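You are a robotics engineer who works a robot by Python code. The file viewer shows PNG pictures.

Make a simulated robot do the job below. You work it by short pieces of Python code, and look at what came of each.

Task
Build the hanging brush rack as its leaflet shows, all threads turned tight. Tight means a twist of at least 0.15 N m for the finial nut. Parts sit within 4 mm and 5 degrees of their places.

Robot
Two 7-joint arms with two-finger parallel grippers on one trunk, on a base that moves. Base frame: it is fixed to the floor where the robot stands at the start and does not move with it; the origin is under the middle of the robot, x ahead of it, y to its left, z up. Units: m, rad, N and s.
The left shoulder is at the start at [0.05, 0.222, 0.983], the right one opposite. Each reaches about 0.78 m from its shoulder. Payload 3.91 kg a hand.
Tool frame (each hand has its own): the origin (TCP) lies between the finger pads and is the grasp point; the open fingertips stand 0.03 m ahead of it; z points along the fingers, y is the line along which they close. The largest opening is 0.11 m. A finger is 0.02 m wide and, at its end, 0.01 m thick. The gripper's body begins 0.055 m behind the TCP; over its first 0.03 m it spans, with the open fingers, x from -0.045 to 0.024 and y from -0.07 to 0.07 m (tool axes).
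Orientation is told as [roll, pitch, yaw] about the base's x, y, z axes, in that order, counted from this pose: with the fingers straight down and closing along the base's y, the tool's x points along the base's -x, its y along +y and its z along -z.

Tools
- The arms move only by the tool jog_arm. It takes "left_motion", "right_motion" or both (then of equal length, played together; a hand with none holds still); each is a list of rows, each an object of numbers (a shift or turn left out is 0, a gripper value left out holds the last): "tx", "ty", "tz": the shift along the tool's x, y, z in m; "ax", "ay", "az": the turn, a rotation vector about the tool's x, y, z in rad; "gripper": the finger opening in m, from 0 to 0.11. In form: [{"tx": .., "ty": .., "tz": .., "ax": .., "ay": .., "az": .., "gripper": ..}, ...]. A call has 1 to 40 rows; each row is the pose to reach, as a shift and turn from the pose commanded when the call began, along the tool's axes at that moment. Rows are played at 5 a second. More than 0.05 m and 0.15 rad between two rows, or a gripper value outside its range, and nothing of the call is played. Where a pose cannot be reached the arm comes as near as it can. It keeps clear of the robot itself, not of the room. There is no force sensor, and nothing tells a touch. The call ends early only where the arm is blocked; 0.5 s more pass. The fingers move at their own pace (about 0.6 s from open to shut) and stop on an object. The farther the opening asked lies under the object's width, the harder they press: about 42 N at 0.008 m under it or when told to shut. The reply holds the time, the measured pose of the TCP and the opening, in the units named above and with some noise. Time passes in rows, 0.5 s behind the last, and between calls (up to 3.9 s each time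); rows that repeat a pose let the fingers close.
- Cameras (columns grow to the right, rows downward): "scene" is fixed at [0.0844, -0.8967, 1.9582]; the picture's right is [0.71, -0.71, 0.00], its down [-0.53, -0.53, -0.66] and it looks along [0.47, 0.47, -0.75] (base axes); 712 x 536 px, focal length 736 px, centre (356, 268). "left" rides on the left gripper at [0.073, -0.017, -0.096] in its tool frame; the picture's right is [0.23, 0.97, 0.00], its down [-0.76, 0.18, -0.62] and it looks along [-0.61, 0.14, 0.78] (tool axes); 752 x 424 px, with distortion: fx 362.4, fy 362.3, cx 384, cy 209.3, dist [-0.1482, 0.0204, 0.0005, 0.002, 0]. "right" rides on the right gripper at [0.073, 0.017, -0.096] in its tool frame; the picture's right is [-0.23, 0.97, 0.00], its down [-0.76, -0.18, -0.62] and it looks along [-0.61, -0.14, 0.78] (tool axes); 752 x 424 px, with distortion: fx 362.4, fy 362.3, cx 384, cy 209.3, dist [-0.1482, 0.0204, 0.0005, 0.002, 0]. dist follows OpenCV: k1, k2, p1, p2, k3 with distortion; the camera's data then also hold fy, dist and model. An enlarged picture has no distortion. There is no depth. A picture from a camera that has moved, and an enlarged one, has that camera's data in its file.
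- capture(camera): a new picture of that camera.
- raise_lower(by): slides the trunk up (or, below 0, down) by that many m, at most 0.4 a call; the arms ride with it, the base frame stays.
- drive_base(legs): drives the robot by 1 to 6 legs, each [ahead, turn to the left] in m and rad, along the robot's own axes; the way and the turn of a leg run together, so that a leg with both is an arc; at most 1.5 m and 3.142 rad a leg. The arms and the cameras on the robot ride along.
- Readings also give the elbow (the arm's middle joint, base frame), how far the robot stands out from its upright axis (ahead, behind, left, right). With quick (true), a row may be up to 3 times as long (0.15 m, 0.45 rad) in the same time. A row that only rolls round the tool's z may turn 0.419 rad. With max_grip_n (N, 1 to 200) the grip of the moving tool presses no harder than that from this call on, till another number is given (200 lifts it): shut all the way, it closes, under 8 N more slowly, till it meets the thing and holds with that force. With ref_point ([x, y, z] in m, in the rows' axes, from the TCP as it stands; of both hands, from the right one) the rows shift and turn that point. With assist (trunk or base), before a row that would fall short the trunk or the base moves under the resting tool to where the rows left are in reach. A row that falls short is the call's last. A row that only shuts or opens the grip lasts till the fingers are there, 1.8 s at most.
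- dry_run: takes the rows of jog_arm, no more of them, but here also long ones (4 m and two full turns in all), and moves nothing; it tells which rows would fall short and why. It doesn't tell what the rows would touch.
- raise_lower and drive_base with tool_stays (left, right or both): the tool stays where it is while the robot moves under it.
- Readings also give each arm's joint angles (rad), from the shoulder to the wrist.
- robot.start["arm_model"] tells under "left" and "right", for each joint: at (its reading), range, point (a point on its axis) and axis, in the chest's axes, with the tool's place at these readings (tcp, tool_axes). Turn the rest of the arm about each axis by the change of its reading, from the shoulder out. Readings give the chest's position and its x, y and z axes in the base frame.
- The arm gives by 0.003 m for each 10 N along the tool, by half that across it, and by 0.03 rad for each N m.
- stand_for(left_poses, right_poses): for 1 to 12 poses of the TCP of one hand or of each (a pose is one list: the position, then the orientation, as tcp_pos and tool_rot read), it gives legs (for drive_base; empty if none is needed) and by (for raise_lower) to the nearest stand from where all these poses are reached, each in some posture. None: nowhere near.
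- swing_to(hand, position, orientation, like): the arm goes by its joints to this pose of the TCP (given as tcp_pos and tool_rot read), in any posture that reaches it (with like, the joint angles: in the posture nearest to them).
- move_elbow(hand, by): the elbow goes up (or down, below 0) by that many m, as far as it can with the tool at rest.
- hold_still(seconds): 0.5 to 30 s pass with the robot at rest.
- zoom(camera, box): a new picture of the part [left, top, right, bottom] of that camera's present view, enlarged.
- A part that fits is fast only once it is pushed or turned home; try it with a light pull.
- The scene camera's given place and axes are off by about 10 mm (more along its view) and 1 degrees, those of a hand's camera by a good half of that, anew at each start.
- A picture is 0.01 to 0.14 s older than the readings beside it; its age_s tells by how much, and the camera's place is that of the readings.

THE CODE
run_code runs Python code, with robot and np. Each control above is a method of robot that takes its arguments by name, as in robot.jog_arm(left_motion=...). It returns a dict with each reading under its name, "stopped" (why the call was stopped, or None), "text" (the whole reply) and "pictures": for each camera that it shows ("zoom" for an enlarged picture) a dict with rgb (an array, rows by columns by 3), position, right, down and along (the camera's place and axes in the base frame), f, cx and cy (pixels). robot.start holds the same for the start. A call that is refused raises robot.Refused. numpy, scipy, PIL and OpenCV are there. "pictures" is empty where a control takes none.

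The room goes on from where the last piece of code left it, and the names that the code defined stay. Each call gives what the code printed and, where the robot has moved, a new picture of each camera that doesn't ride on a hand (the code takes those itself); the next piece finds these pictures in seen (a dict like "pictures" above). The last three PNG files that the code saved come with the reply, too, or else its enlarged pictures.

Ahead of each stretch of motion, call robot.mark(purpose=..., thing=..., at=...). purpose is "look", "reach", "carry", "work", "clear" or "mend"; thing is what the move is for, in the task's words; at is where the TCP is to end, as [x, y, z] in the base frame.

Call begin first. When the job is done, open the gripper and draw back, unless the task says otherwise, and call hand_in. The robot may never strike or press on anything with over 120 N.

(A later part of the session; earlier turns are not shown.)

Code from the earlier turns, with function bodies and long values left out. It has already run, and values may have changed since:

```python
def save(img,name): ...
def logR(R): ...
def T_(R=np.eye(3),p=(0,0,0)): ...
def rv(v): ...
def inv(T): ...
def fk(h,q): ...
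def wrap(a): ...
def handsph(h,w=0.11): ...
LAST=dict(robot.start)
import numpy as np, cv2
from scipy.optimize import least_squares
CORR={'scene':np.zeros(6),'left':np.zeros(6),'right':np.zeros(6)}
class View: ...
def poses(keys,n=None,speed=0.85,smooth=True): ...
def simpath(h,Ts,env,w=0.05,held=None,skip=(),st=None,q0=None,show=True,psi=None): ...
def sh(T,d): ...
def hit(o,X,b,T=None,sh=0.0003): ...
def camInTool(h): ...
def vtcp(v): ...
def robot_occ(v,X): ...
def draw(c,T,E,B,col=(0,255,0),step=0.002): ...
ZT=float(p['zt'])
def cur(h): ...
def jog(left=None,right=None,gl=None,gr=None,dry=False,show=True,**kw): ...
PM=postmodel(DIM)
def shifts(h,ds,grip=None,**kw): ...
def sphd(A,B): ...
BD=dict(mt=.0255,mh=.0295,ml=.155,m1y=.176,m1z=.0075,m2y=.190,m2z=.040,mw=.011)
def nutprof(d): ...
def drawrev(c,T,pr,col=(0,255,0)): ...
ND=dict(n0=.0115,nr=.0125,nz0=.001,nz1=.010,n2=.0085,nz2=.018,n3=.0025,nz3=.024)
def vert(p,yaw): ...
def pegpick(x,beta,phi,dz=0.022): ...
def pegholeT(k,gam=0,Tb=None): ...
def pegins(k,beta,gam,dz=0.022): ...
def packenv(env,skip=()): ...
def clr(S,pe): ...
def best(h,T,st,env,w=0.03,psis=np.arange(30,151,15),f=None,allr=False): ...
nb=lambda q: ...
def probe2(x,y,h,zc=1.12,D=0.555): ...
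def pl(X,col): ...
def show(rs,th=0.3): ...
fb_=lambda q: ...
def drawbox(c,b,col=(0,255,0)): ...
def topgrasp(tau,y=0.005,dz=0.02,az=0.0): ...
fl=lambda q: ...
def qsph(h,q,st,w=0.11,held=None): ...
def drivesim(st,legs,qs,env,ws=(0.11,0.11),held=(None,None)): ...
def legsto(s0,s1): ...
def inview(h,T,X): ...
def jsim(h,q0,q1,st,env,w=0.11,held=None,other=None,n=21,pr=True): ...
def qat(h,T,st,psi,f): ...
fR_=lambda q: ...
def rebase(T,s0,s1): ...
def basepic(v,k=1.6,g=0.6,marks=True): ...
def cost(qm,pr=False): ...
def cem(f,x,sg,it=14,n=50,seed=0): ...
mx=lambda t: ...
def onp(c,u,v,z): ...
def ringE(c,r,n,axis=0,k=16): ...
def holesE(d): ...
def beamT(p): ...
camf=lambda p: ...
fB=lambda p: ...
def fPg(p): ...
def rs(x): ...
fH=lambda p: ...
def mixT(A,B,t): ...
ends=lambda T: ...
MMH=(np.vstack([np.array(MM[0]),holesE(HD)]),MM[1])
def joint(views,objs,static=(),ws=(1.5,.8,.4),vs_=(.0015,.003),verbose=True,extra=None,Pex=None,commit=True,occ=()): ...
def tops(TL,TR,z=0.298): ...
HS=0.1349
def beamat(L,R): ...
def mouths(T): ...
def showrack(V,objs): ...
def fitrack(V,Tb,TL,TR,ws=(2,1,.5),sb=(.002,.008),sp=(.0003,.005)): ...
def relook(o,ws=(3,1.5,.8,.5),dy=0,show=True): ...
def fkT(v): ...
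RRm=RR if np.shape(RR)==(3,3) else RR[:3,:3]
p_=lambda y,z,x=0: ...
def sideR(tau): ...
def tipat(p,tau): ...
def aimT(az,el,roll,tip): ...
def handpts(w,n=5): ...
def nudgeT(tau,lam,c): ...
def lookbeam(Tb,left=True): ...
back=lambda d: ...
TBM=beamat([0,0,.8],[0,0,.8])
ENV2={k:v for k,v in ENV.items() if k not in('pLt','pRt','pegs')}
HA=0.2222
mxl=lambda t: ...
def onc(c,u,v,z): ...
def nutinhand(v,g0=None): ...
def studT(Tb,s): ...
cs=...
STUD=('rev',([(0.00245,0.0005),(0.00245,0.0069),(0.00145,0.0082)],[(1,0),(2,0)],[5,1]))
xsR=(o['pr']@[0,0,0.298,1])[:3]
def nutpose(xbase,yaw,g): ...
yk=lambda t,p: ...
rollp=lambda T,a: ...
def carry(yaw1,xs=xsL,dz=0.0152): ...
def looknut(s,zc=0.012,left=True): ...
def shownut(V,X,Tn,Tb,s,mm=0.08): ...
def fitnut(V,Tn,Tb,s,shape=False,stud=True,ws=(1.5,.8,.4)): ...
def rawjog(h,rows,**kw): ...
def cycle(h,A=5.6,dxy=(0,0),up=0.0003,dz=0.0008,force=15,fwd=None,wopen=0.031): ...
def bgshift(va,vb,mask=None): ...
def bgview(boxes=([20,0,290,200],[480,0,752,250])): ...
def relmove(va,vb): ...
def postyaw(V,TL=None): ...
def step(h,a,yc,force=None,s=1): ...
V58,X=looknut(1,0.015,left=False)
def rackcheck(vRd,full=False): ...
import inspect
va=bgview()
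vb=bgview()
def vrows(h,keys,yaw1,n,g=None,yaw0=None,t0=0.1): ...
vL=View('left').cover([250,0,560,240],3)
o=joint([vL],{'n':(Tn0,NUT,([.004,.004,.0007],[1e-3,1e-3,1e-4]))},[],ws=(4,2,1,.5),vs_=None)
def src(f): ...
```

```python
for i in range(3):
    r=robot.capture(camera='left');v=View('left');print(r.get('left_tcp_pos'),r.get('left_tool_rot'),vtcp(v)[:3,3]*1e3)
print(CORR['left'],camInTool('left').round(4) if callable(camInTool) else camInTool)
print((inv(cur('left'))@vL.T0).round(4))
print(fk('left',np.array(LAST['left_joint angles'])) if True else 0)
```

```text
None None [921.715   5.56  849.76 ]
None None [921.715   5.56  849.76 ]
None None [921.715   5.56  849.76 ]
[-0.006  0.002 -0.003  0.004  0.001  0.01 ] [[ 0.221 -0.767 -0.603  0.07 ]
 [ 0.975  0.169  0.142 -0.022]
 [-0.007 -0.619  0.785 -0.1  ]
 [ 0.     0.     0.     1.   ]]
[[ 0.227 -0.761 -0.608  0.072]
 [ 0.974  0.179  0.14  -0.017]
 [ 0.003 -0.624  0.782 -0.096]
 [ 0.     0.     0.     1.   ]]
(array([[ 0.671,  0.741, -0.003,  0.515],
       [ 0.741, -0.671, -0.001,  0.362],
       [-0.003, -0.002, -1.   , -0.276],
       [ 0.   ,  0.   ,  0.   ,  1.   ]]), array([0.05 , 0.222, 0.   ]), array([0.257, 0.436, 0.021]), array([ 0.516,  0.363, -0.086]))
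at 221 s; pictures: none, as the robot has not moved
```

```python
g=(inv(vtcp(vL))@o['n'])[:3,3]
d=np.array([g[0],g[1],g[2]-0.0335])
rows=[dict(tx=d[0]*a,ty=d[1]*a,tz=d[2]*b,gripper=w) for a,b,w in[(.5,.2,.047),(1,.55,.043),(1,.85,.040),(1,1,.037)]]
r=rawjog('left',rows)
vL=View('left').cover([300,60,500,220],4)
gN=nutinhand(vL)
c=vL.at((vtcp(vL)@gN)[:3,3]+[0,0,.012],0.12,(600,600),0.7);drawrev(c,vtcp(vL)@gN,nutprof(ND));save(c.im,'s0.png')
```

```text
t 222.3 stopped None base [0.2906, 0.0025, -0.612] chest [0.2909, -0.0005, 1.1254] out [0.575, 0.293, 0.497, 0.452]
  left [0.9233, 0.002, 0.8122] [0.0, -0.005, -2.915] w 0.0365 q [1.63, 0.817, -2.129, 1.215, -1.33, 1.11, 1.162] psi 116
  right [0.5605, -0.2693, 1.1048] [-1.565, 0.001, 2.144] w 0.11 q [0.37, 0.586, -0.183, 2.379, 1.456, -0.89, -1.855] psi 35
  left [84] 
  n [ 0.23  0.06  1.26 -0.63 -1.66  0.  ] sd [0.31 0.13 0.49 9.2  9.65 0.1 ]
nut in tool [ 0.231 -0.063 32.241] [-0.002 -0.001 -1.   ]
at 222 s; pictures: scene, s0.png
```

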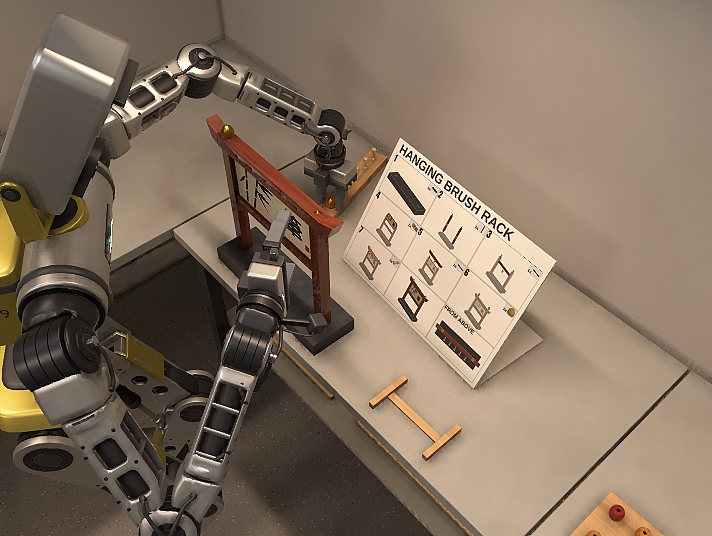

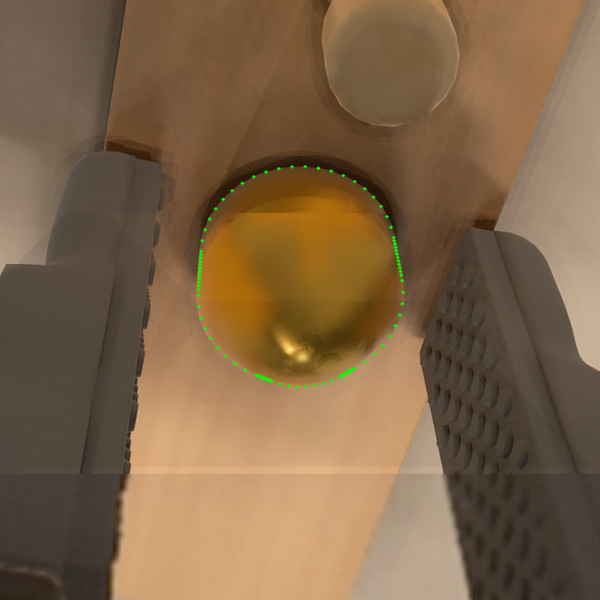

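```python
r=rawjog('left',[dict(tz=-0.0008,gripper=.030),dict(tz=-0.0013,gripper=.026),dict(tz=-0.0013,gripper=.021),dict(tz=-0.0013,gripper=0)],max_grip_n=25)
vL=View('left').cover([300,60,500,220],4)
gN=nutinhand(vL)
vPegNear=View('left').cover([330,0,520,110],5)
c=vL.at((vtcp(vL)@gN)[:3,3]+[0,0,.012],0.12,(600,600),0.7);drawrev(c,vtcp(vL)@gN,nutprof(ND));save(c.im,'s0.png')
L0=cur('left');yaw0=np.pi+HA
def carryR(yaw1,dz=0.0165,n=17):
    Th=nutpose(xsR+[0,0,dz],yaw1,gN);yk=lambda t,p:vert(p,yaw0+(yaw1-yaw0)*t)
    return poses([L0,yk(.0,L0[:3,3]+[0,0,.035]),yk(.15,[0.90,0.0,0.94]),yk(.4,[0.84,-0.035,1.085]),yk(.65,[0.77,-0.11,1.17]),yk(.9,[0.695,-0.205,1.18]),sh(Th,[0.004,0.005,0.018]),Th],n)
env={k:v for k,v in ENV2.items() if k not in('nR','nut1')}
for y1 in (np.pi+1.05,):
    Ts=carryR(y1);held=np.array([[0,0,0.022,0.0125]]);out=simpath('left',Ts,env,w=0.025,held=held)
    print(jog(left=Ts,dry=True)[:300])
    SR=handsph('right');SR[:,:3]=SR[:,:3]@cur('right')[:3,:3].T+cur('right')[:3,3]
    ds=[]
    for y in np.linspace(0,2*np.pi,24):
        S=handsph('left',0.031);T=vert(xsR+[0,0,0.034],y);S[:,:3]=S[:,:3]@T[:3,:3].T+T[:3,3];ds.append(sphd(S,SR))
    print(np.round(ds,3))
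```

```text
t 223.6 stopped None base [0.2906, 0.0025, -0.612] chest [0.2908, -0.0006, 1.1254] out [0.575, 0.293, 0.498, 0.452]
  left [0.923, 0.0012, 0.8131] [0.0, -0.005, -2.915] w 0.0242 q [1.634, 0.819, -2.129, 1.218, -1.332, 1.114, 1.164] psi 116
  right [0.5605, -0.2693, 1.1047] [-1.565, 0.001, 2.144] w 0.11 q [0.37, 0.586, -0.183, 2.379, 1.456, -0.89, -1.855] psi 35
  left [57] 
  n [ 0.43 -0.06  0.28  1.03 -1.   -0.  ] sd [0.32 0.15 0.52 9.53 9.67 0.1 ]
nut in tool [ 0.427  0.057 33.219] [-0.001  0.001 -1.   ]
  left 0 [0.923 0.001 0.825] [ 1.67  0.83 -2.14  1.24 -1.32  1.12  1.16] psi116 m0.42 (0.0138, 'holder', 39) (0.0093, 'holder', 0)
  left 2 [0.919 0.001 0.879] [ 1.8   0.88 -2.14  1.32 -1.32  1.23  1.21] psi113 m0.42 (0.0485, 'pegs', 39) (0.0433, 'pegs', 0)
  left 4 [ 0.893 -0.001  0.961] [ 1.98  0.94 -2.1   1.47 -1.31  1.41  1.43] psi107 m0.47 (0.0763, 'beL', 9) (0.1228, 'leaf', 0)
  left 6 [ 0.863 -0.018  1.04 ] [ 2.14  0.91 -2.06  1.53 -1.23  1.57  1.63] psi104 m0.44 (0.0972, 'nL', 20) (0.1381, 'leaf', 0)
  left 8 [ 0.824 -0.049  1.112] [ 2.26  0.8  -1.99  1.52 -1.12  1.69  1.86] psi104 m0.32 (0.0933, 'nL', 20) (0.1115, 'beam', 0)
  left 10 [ 0.779 -0.099  1.166] [ 2.32  0.62 -1.94  1.43 -0.99  1.75  2.1 ] psi109 m0.25 (0.0785, 'beam', 39) (0.0853, 'beam', 0)
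  left 12 [ 0.726 -0.166  1.178] [ 2.33  0.41 -1.91  1.36 -0.9   1.72  2.37] psi116 m0.29 (0.0579, 'beam', 39) (0.0597, 'beam', 0)
  left 14 [ 0.68  -0.223  1.171] [ 2.31  0.22 -1.9   1.27 -0.84  1.67  2.61] psi122 m0.34 (0.0419, 'beR', 33) (0.0404, 'beR', 0)
  left 16 [ 0.669 -0.235  1.144] [ 2.29  0.19 -1.92  1.32 -0.85  1.59  2.67] psi124 m0.33 (0.0101, 'beR', 33) (0.0109, 'beR', 0)
every row is in reach
[0.038 0.042 0.052 0.051 0.043 0.038 0.037 0.039 0.032 0.03  0.033 0.041 0.046 0.046 0.039 0.032 0.03  0.034 0.038 0.037 0.039 0.045 0.042 0.038]
at 224 s; pictures: scene, s0.png
```

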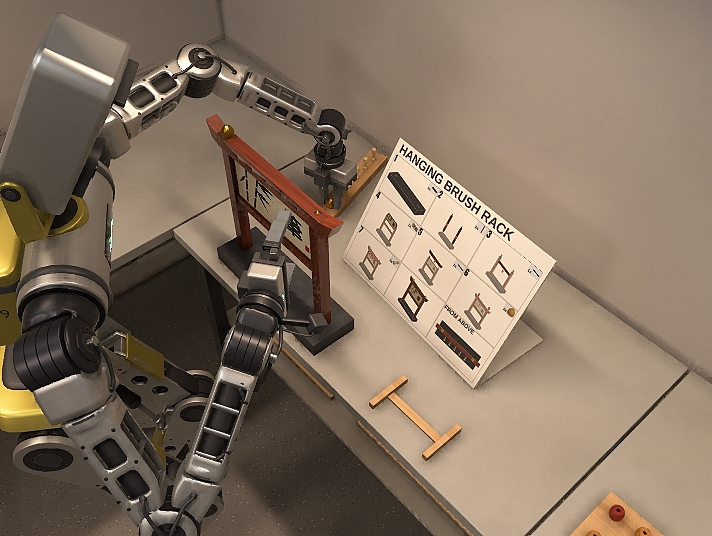

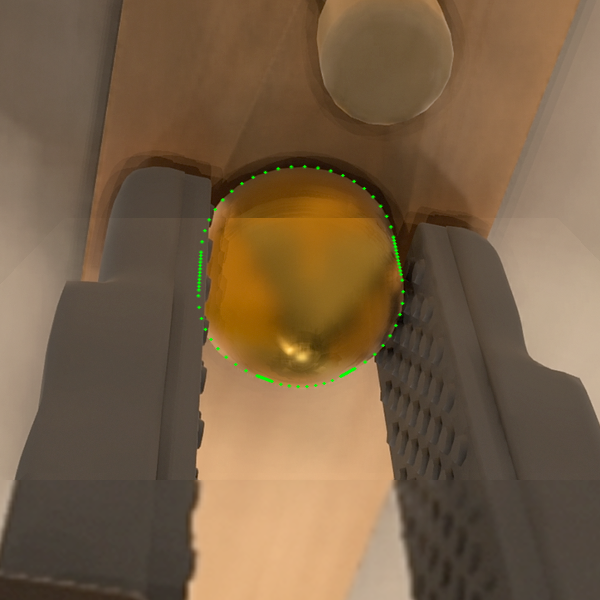

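```python
robot.mark(purpose="carry",thing="finial nut",at=[float(v) for v in xsR+[0,0,0.0365]])
Ts=carryR(np.pi+1.05);r=jog(left=Ts)
V,X=looknut(-1);V[0].d=V58[0].d.copy()
Tn=vtcp(V[2])@gN
o=fitnut(V,Tn,TBM,-1,ws=(4,2,1,.5))
shownut(V,X,o['n'],o['b'],-1)
```

```text
t 227.5 stopped None base [0.2906, 0.0025, -0.612] chest [0.2922, 0.0025, 1.1239] out [0.5, 0.293, 0.327, 0.452]
  left [0.6679, -0.2341, 1.1454] [0.002, 0.005, -2.096] w 0.0242 q [2.286, 0.182, -1.911, 1.309, -0.853, 1.604, 2.669] psi 124
  right [0.5605, -0.2693, 1.1047] [-1.565, 0.001, 2.144] w 0.11 q [0.374, 0.586, -0.183, 2.379, 1.456, -0.89, -1.852] psi 35
   err left [-0.8  1.3  1.6] [ 3. -4. -4.]
nut vs stud (rack axes, mm) [-0.62  3.79 17.07] tilt [ 7. -5. -0.] beam ([array([0.21, 0.36, 0.67]), array([ 0.75,  0.36, -0.03])], -1.6) sd [0.35 0.14 0.31]
 stud in beam [-1.26 -1.11 -0.22]
 nut in tool [ 0.29  0.08 33.31] [-0.005 -0.001 -1.   ]
at 227 s; pictures: scene, s0.png
```

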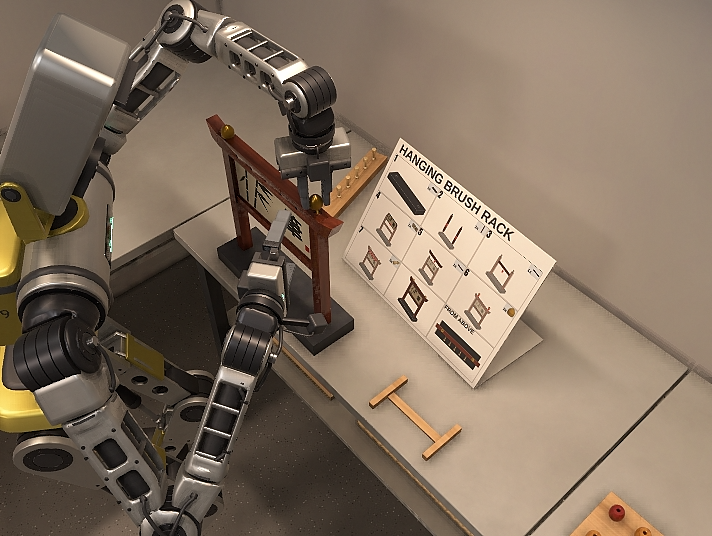

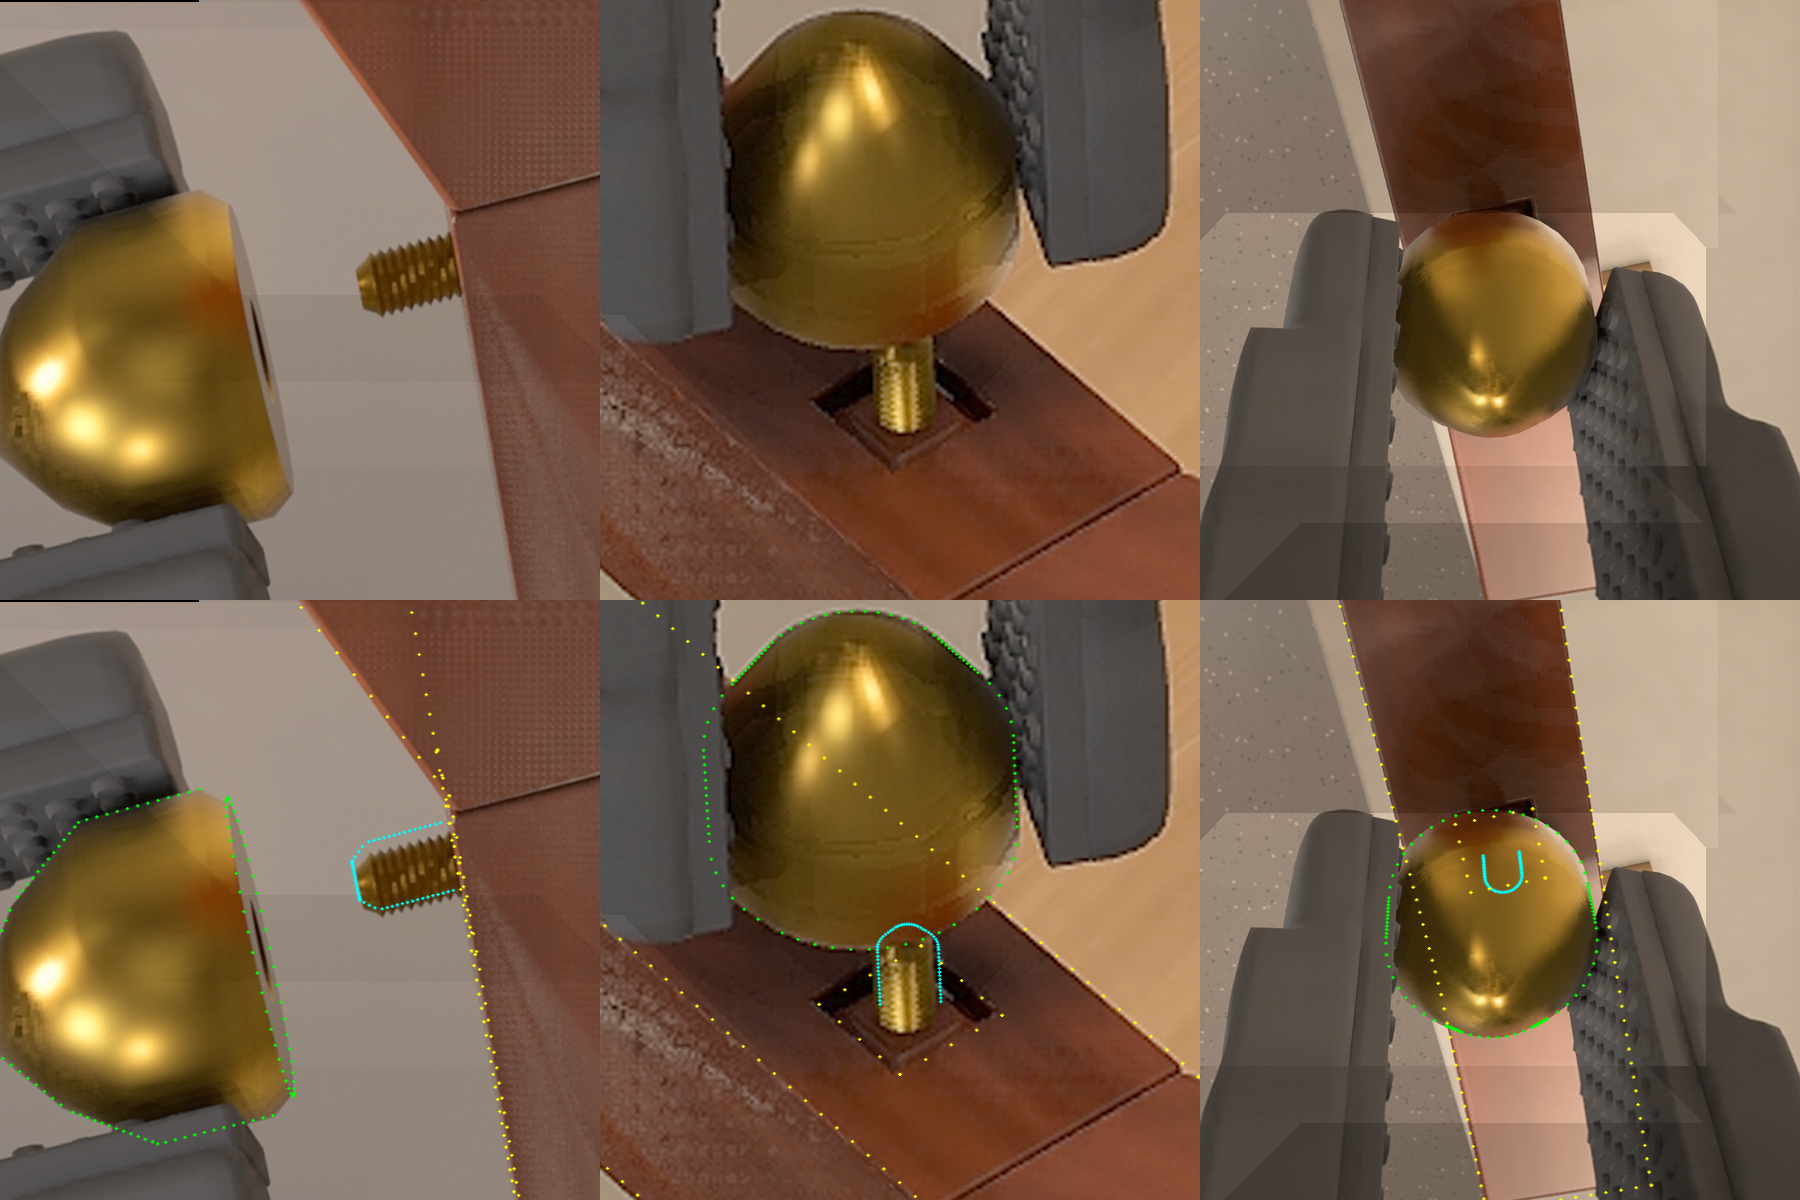

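```python
print({k:round(v*1e3,2) for k,v in BD.items()});print(np.array(STUD[1])*1e3)
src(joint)
Xs=studT(o['b'],-1)[:3,3]
cs=[V[1].at(Xs,0.04,(700,700),0.7),V[0].at(Xs+[0,0,.008],0.04,(700,700),0.7)]
save(np.hstack([c.im for c in cs]),'s0.png')
print([k for k in dir(cs[0]) if not k.startswith('_')])
print(V[0].T()[:3,3],V[1].T()[:3,3])
```

```text
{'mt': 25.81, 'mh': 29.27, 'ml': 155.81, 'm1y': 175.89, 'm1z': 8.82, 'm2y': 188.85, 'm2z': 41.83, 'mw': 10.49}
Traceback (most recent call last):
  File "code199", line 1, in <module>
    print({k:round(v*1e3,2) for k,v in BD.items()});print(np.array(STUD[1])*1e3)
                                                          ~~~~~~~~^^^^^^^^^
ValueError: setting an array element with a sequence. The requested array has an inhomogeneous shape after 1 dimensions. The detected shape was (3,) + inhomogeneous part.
at 227 s; pictures: none, as the robot has not moved
```

```python
print(STUD[1])
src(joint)
Xs=studT(o['b'],-1)[:3,3]
cs=[V[1].at(Xs,0.04,(700,700),0.7),V[0].at(Xs+[0,0,.008],0.04,(700,700),0.7)]
save(np.hstack([c.im for c in cs]),'s0.png')
print([k for k in dir(cs[0]) if not k.startswith('_')])
print(V[0].T()[:3,3],V[1].T()[:3,3])
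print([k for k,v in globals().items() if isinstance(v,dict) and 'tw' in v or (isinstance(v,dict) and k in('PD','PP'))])
print(np.round(PM[0]*1e3,1) if isinstance(PM[0],np.ndarray) else PM[0])
```

```text
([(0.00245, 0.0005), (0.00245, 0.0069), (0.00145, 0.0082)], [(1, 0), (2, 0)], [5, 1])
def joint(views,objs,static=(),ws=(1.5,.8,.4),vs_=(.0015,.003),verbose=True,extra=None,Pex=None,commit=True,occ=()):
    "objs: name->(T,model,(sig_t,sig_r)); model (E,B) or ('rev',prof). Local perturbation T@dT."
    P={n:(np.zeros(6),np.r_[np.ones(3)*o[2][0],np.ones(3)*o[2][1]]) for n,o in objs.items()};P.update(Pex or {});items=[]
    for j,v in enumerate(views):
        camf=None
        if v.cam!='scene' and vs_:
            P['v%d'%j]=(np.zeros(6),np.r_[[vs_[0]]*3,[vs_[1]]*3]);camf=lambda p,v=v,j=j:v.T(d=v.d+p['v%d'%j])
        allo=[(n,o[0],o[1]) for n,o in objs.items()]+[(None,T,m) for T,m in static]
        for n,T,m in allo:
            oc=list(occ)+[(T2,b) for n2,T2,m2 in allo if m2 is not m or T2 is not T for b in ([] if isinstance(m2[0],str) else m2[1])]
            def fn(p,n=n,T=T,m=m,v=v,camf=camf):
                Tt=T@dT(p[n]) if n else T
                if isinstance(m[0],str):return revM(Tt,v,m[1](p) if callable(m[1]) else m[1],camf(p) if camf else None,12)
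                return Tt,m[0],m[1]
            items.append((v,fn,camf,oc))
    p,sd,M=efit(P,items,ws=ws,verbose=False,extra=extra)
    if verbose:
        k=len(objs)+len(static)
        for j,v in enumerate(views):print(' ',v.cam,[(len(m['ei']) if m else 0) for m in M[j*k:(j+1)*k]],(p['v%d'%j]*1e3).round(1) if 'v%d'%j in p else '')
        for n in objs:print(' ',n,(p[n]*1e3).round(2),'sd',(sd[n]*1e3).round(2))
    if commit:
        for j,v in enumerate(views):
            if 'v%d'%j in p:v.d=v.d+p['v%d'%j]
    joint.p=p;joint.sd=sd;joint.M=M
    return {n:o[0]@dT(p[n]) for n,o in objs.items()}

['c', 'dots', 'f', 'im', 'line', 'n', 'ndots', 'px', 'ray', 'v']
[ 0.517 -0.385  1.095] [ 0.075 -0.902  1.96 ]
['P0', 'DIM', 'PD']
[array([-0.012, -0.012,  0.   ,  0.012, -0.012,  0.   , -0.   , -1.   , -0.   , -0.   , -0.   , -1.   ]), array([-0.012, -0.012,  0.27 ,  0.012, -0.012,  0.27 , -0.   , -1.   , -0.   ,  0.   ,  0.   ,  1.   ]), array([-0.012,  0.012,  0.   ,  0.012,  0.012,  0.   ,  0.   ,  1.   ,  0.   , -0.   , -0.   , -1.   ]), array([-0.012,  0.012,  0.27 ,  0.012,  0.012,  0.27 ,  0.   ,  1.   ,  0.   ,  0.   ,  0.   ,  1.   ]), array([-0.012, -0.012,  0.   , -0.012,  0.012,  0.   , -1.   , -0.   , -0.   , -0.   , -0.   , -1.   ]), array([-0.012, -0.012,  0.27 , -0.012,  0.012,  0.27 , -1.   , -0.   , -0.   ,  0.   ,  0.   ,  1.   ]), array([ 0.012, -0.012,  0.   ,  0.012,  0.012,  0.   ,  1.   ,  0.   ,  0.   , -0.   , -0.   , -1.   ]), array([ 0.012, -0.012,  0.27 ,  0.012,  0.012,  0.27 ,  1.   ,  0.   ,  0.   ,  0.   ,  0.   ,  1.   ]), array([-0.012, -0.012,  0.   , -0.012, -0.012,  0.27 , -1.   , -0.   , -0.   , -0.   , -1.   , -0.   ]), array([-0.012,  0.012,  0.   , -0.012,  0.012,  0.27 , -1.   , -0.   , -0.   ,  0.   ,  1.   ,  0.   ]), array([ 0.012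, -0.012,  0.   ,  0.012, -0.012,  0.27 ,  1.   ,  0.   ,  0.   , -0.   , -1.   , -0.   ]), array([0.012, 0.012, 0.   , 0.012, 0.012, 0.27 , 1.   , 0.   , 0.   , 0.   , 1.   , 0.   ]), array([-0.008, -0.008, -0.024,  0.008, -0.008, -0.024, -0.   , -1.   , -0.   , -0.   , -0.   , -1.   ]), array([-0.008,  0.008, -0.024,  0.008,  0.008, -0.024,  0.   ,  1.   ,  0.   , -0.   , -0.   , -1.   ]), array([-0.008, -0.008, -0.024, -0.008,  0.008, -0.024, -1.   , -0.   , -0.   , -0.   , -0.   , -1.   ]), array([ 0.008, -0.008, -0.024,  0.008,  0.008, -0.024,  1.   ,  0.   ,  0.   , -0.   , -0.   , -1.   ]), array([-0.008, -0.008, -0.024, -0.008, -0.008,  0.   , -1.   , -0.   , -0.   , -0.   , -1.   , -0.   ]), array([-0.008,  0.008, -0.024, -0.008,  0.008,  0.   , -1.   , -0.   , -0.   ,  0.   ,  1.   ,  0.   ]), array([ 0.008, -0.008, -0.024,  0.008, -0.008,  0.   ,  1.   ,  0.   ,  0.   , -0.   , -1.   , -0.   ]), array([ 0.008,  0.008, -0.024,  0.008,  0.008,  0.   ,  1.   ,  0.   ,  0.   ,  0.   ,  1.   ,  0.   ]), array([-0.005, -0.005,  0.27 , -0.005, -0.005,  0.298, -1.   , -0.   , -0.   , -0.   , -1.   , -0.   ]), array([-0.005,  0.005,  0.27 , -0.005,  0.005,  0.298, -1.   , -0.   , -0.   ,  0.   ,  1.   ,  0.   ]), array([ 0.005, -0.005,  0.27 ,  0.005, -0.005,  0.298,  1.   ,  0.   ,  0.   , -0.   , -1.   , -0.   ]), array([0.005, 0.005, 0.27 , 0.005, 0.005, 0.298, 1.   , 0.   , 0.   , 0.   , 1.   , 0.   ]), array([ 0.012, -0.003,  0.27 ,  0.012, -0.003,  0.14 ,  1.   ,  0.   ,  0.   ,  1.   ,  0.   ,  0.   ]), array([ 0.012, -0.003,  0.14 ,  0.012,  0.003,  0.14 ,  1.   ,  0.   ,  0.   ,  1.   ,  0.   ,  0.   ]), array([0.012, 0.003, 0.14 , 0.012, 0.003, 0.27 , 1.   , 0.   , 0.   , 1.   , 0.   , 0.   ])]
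at 227 s; pictures: s0.png
```

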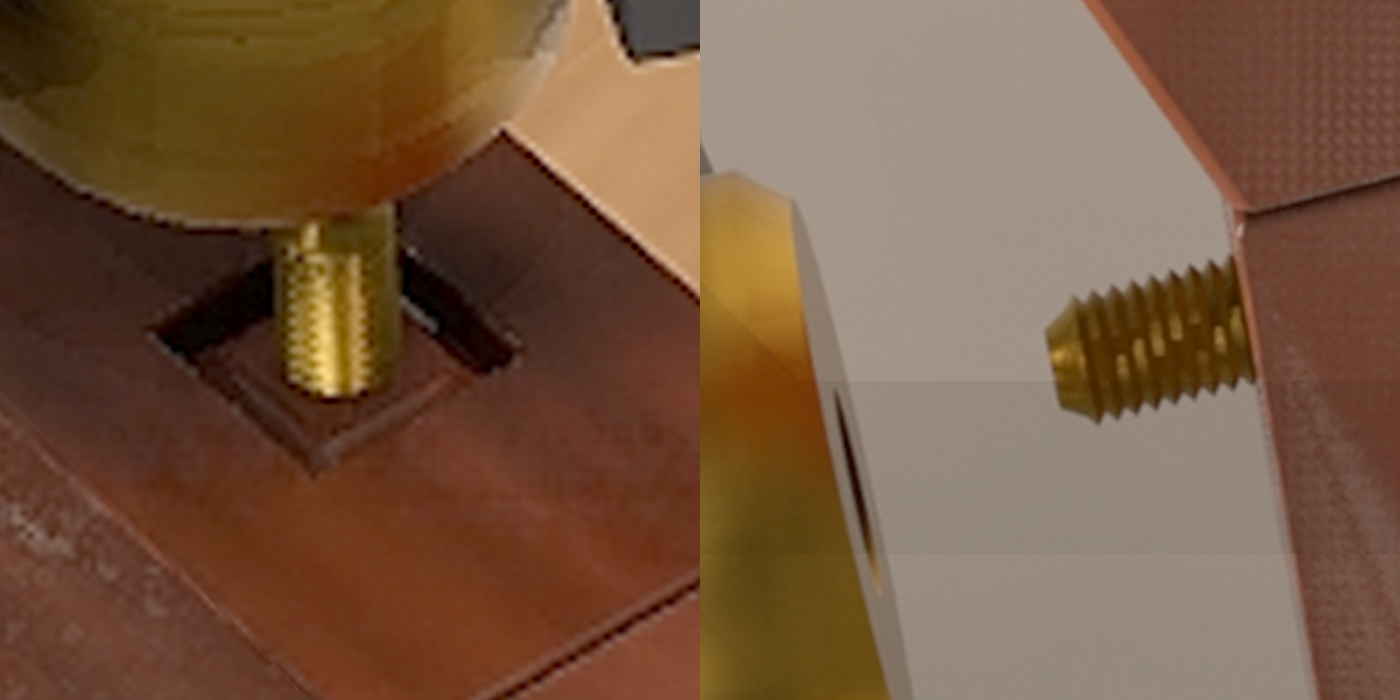

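```python
r=shifts('left',[[1.0,-1.2,-2.0],[1.9,-2.3,-5.0],[1.9,-2.3,-6.3]])
def look2(s=-1,left=True):
    V,X=looknut(s,left=left);V[0].d=V58[0].d.copy()
    Tn=vtcp(V[2])@gN
    o=fitnut(V,Tn,TBM,s,ws=(4,2,1,.5),stud=False)
    Xs=studT(o['b'],s)[:3,3]
    cs=[V[1].at(Xs+[0,0,.008],0.05,(700,700),0.7),V[0].at(Xs+[0,0,.008],0.05,(700,700),0.7)]
    raw=[c.im.copy() for c in cs]
    for c in cs: drawrev(c,o['n'],nutprof(ND));drawrev(c,studT(o['b'],s),STUD[1],(0,255,255));draw(c,o['b'],*MMH,(255,255,0))
    save(np.vstack([np.hstack(raw),np.hstack([c.im for c in cs])]),'s0.png');return V,o
V,o=look2()
```

```text
t 228.2 stopped None base [0.2906, 0.0025, -0.612] chest [0.2921, 0.0024, 1.1239] out [0.503, 0.293, 0.325, 0.452]
  left [0.6695, -0.2367, 1.1389] [0.001, 0.003, -2.098] w 0.0242 q [2.274, 0.176, -1.916, 1.307, -0.86, 1.593, 2.667] psi 124
  right [0.5605, -0.2693, 1.1047] [-1.565, 0.001, 2.144] w 0.11 q [0.374, 0.586, -0.183, 2.379, 1.456, -0.89, -1.852] psi 35
   err left [-0.1 -0.1 -0.2] [-1.  2. -2.]
nut vs stud (rack axes, mm) [ 0.42 -0.07 11.82] tilt [ 6. -3. -0.] beam ([array([0.2 , 0.37, 0.64]), array([0.75, 0.37, 0.  ])], -1.3) sd [0.46 0.18 0.43]
 nut in tool [-0.1   0.23 34.  ] [-0.008  0.001 -1.   ]
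at 228 s; pictures: scene, s0.png
```

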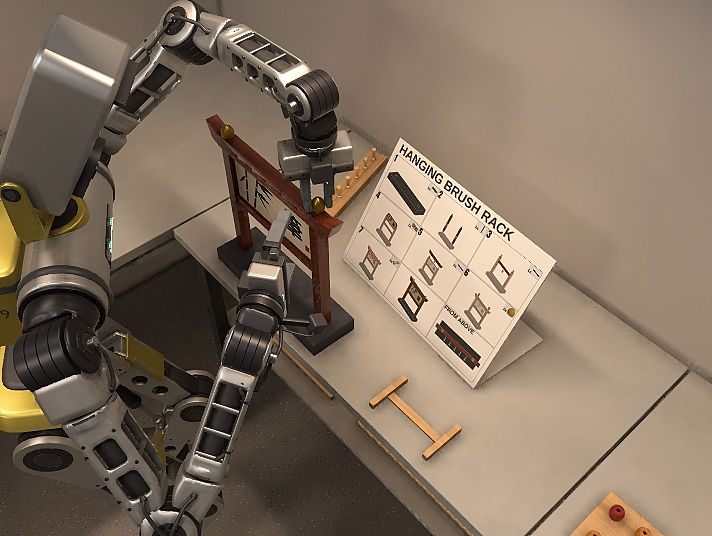

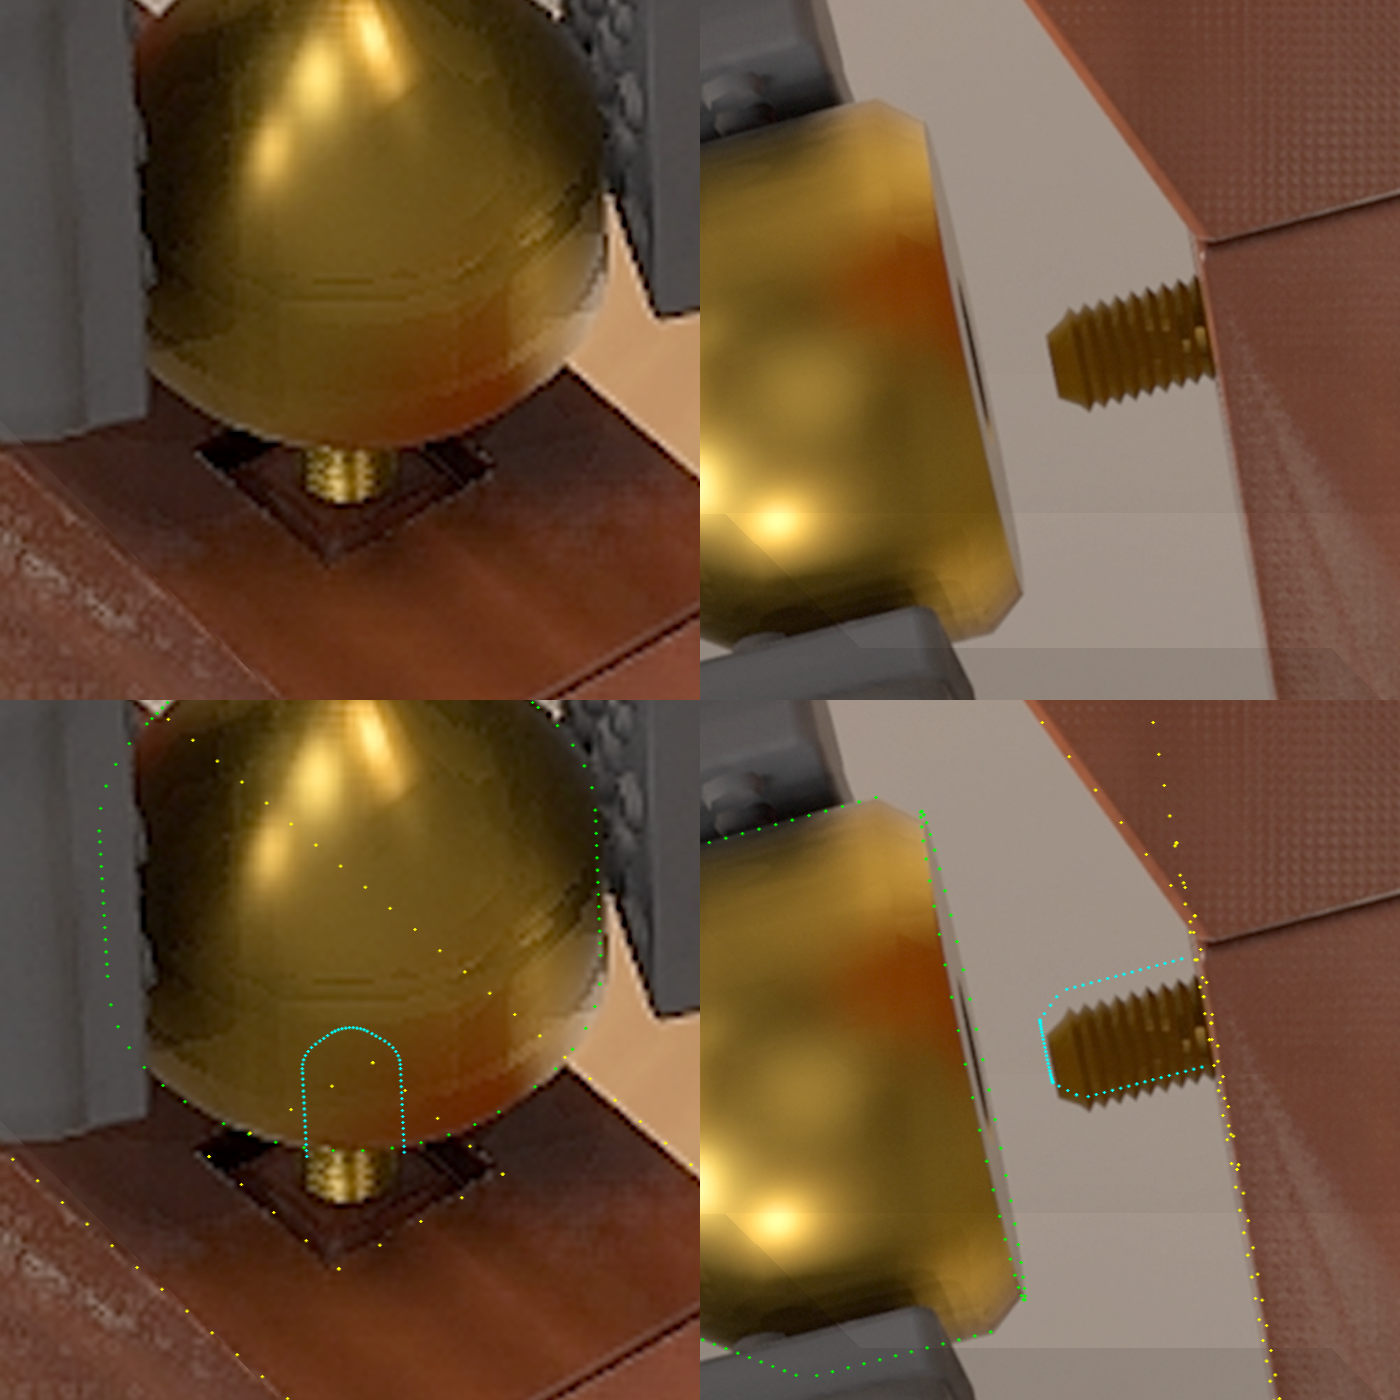

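```python
r=shifts('left',[[-0.9,0.8,-2.0],[-0.9,0.8,-4.5],[-0.9,0.8,-6.5],[-0.9,0.8,-7.8]])
V,o=look2()
```

```text
t 229.3 stopped None base [0.2906, 0.0025, -0.612] chest [0.2921, 0.0026, 1.1239] out [0.501, 0.293, 0.327, 0.452]
  left [0.6671, -0.2349, 1.1312] [0.001, 0.003, -2.098] w 0.0242 q [2.267, 0.183, -1.922, 1.337, -0.867, 1.573, 2.681] psi 124
  right [0.5605, -0.2692, 1.1048] [-1.565, 0.001, 2.144] w 0.11 q [0.374, 0.586, -0.183, 2.379, 1.456, -0.89, -1.852] psi 35
   err left [-1.6  0.9  0.1] [0. 0. 0.]
nut vs stud (rack axes, mm) [-0.17  0.85  3.28] tilt [ 4. -4. -0.] beam ([array([-0.69,  0.03,  0.69]), array([-0.73,  0.03,  0.19])], -1.4) sd [0.46 0.17 0.44]
 nut in tool [-0.53  0.32 34.58] [-0.002  0.    -1.   ]
at 229 s; pictures: scene, s0.png
```

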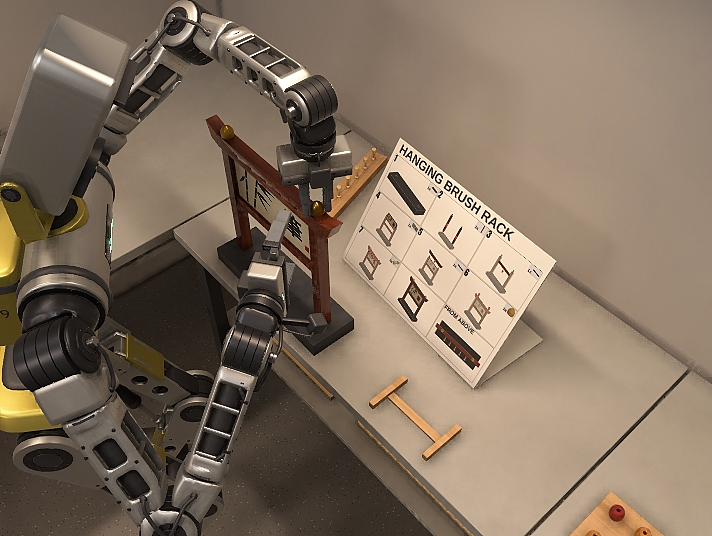

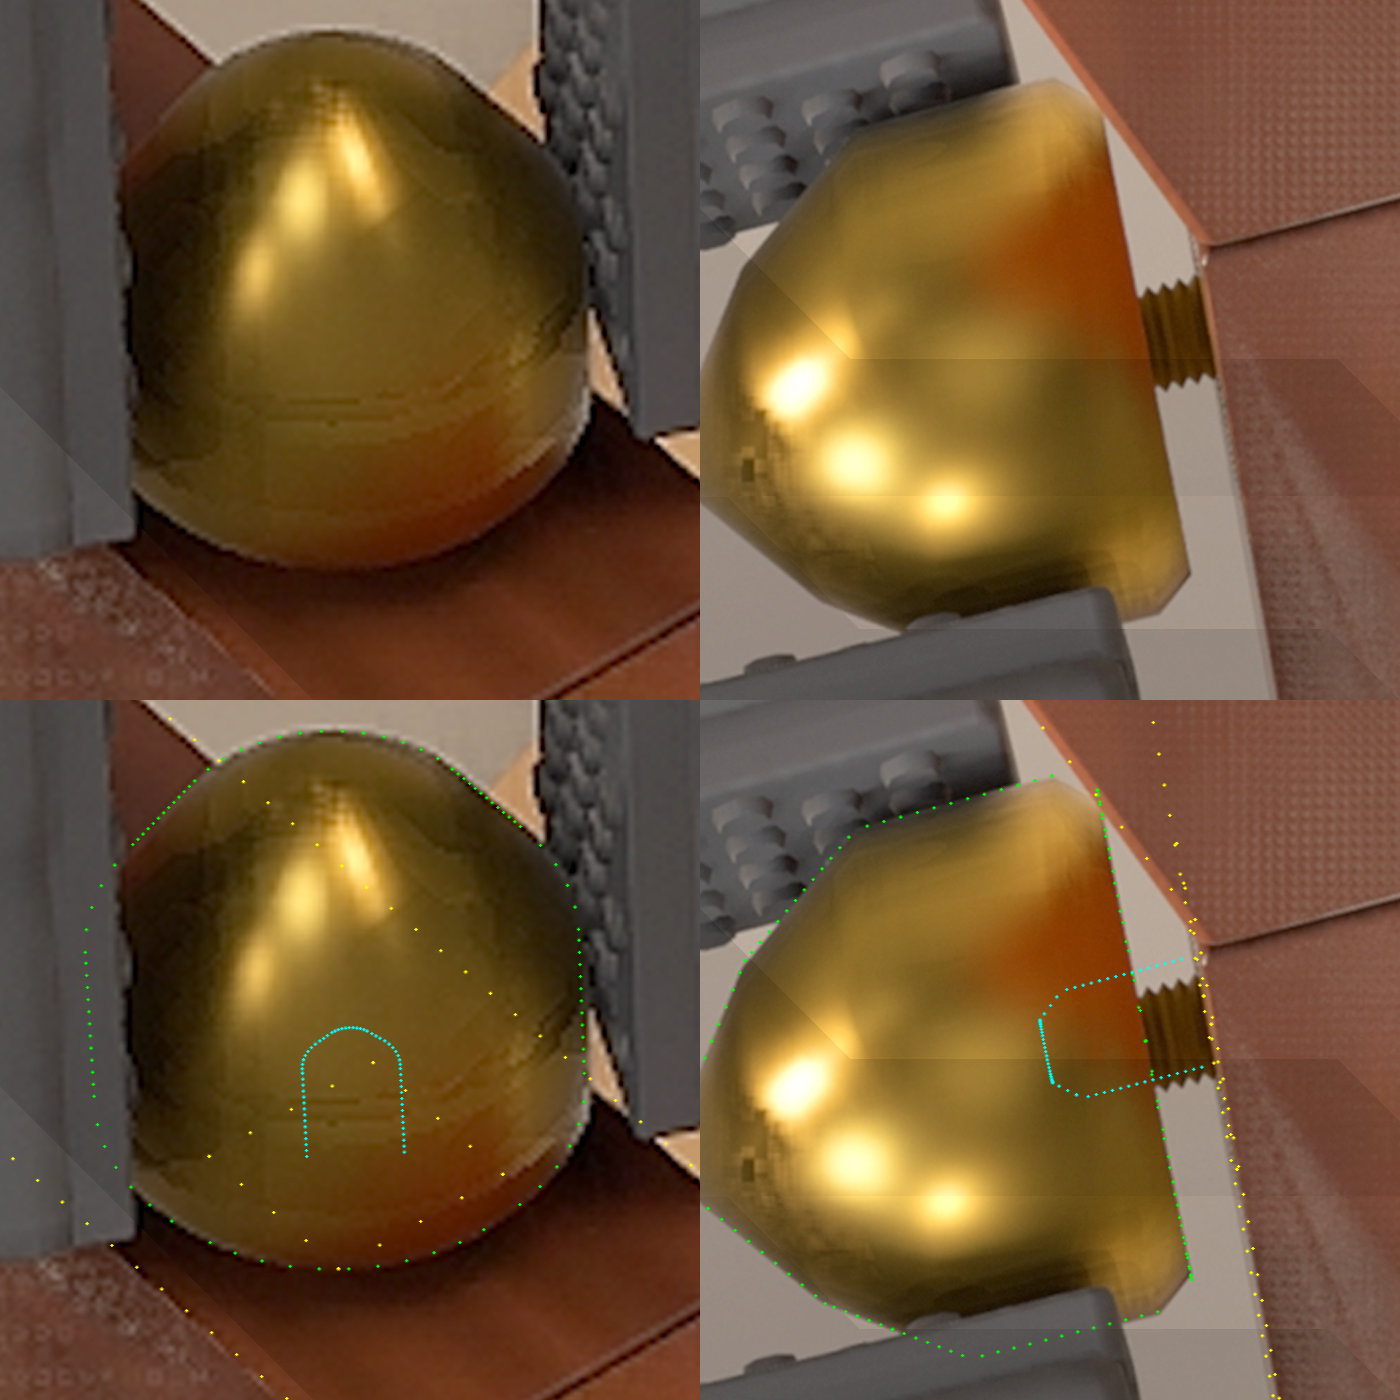

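```python
robot.mark(purpose="work",thing="finial nut",at=[float(v) for v in xsR+[0,0,0.035]])
print(LAST["left joints allow a turn about the tool's z of"])
def gapview():
    X=(TBM@[0,-HS,BD['mh']+.004,1])[:3]
    v=View('right');v.d=V58[0].d.copy();v.around(np.array([X+[0,0,.02],X-[0,0,.01],X+RRm@[0,.02,0],X-RRm@[0,.02,0]]),6,10)
    return v,v.at(X,0.05,(500,700),0.7)
GV=[gapview()]
yc=float(LAST['left_tool_rot'][2])
A=5.3;M=13
r=rawjog('left',[dict(tz=0.0008*k/M,az=A*k/M) for k in range(1,M+1)],max_grip_n=15);yc-=A
print('lag',wrap(LAST['left_tool_rot'][2]-yc))
GV.append(gapview())
save(np.hstack([g[1].im for g in GV]),'s0.png')
save(robot.capture(camera='left')['pictures']['left']['rgb'],'l.png')
```

```text
[5.76, -0.698]
t 232.4 stopped None base [0.2906, 0.0025, -0.612] chest [0.2916, 0.0017, 1.1225] out [0.491, 0.293, 0.332, 0.452]
  left [0.6681, -0.235, 1.1306] [0.003, -0.005, -1.117] w 0.0243 q [1.976, 0.227, -1.48, 1.342, -1.222, 1.824, -2.468] psi 96
  right [0.5603, -0.2692, 1.1049] [-1.567, 0.0, 2.145] w 0.11 q [0.377, 0.586, -0.183, 2.379, 1.456, -0.892, -1.847] psi 35
lag -0.0021853071795874257
at 232 s; pictures: scene, s0.png, l.png
```

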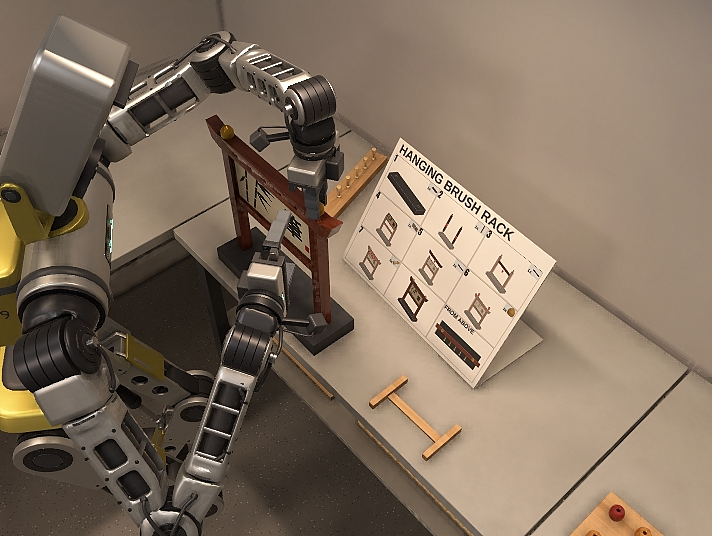

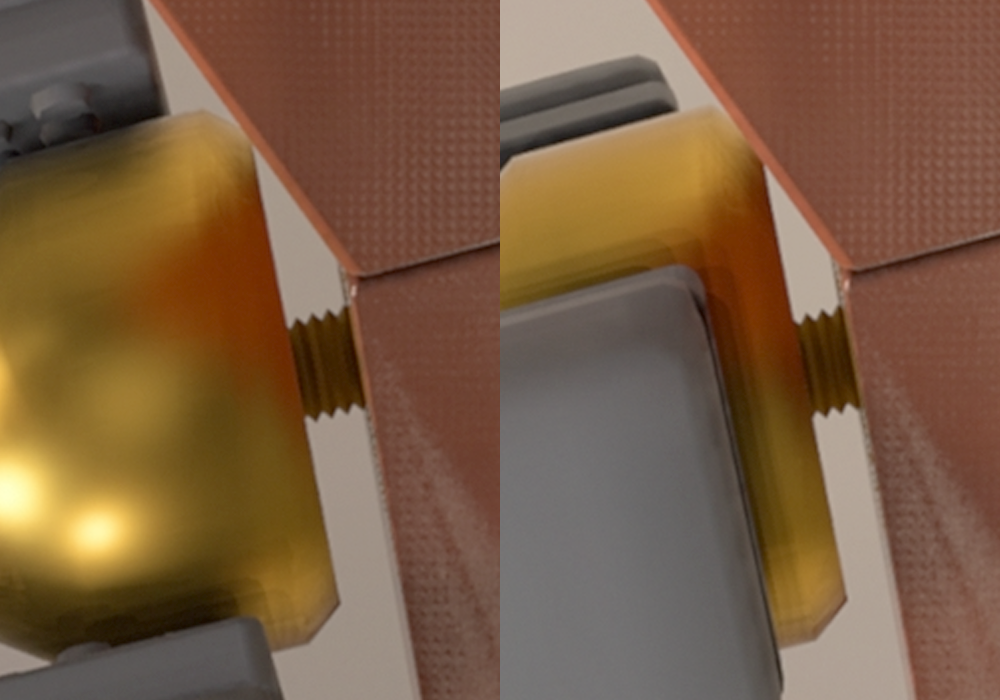

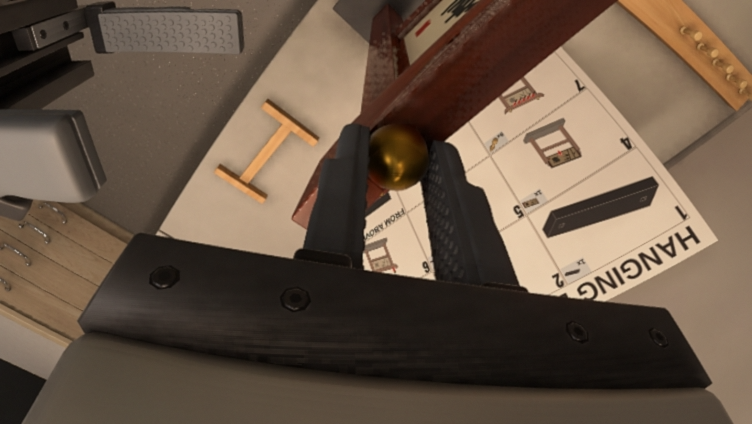

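```python
def relmove2(va,vb,dp=np.zeros(3),sp=.0007):
    P,Q,d=bgshift(va,vb);T=va.T();o_=T[:3,3];X=o_+d*((ZT-o_[2])/d[:,2])[:,None]
    fl_=~((X[:,0]>0.6+0.063*X[:,1])|(X[:,1]>0.26));X[fl_]=(o_+d*((0-o_[2])/d[:,2])[:,None])[fl_]
    ok=(d[:,2]<-0.3)&~robot_occ(va,X)
    for k in('beam','beL','beR','pL','pR','panel','leaf','prop'):ok&=~hit(o_,X,np.array([-ENV2[k][1]-.01,ENV2[k][1]+.01]),ENV2[k][0],0)
    X,Q=X[ok],Q[ok];c=vtcp(va)[:3,3]
    def rs(x): D=T_(p=c+x[:3])@T_(rv(x[3:]))@T_(p=-c);return np.r_[((va.norm(X,D@T)-Q)*1100).ravel(),(x[:3]-dp)/sp]
    s=least_squares(rs,np.zeros(6),loss='cauchy',f_scale=0.3,x_scale=.001);r=np.abs(s.fun[:-3]).reshape(-1,2).max(1)
    sd=np.sqrt(np.diag(np.linalg.inv(s.jac.T@s.jac)))*0.3
    print('moved mm',(s.x[:3]*1e3).round(2),'turned mrad',(s.x[3:]*1e3).round(2),'sd',(sd[5]*1e3).round(2),'n',len(X),(r<0.6).sum());return s.x
BX=([110,30,340,230],[560,0,752,130])
vaL,vbL=va,vb
relmove2(vaL,vbL)
def openmeasure():
    va=bgview(BX);p0=np.array(LAST['left_tcp_pos']);y0=LAST['left_tool_rot'][2]
    r=rawjog('left',[dict(gripper=0.031)])
    vb=bgview(BX);print('reading: moved',((np.array(LAST['left_tcp_pos'])-p0)*1e3).round(1),'yaw',round(float(wrap(LAST['left_tool_rot'][2]-y0))*1e3,1));relmove2(va,vb);return va,vb
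M0=openmeasure()
GV.append(gapview());save(np.hstack([g[1].im for g in GV[-2:]]),'s0.png')
```

```text
moved mm [-0.14  1.56 -1.13] turned mrad [  0.11  -0.2  -19.23] sd 0.06 n 281 188
t 233.1 stopped None base [0.2906, 0.0025, -0.612] chest [0.2917, 0.0015, 1.1226] out [0.493, 0.293, 0.331, 0.452]
  left [0.6678, -0.2365, 1.1279] [-0.002, 0.002, -1.115] w 0.0313 q [1.972, 0.223, -1.482, 1.335, -1.22, 1.827, -2.471] psi 96
  right [0.5604, -0.2693, 1.1048] [-1.562, 0.0, 2.145] w 0.11 q [0.377, 0.586, -0.183, 2.379, 1.456, -0.892, -1.847] psi 35
reading: moved [-0.3 -1.5 -2.7] yaw 2.0
moved mm [ 0.54 -0.73 -1.41] turned mrad [ 6.51  6.21 -4.33] sd 0.07 n 259 158
at 233 s; pictures: scene, s0.png
```

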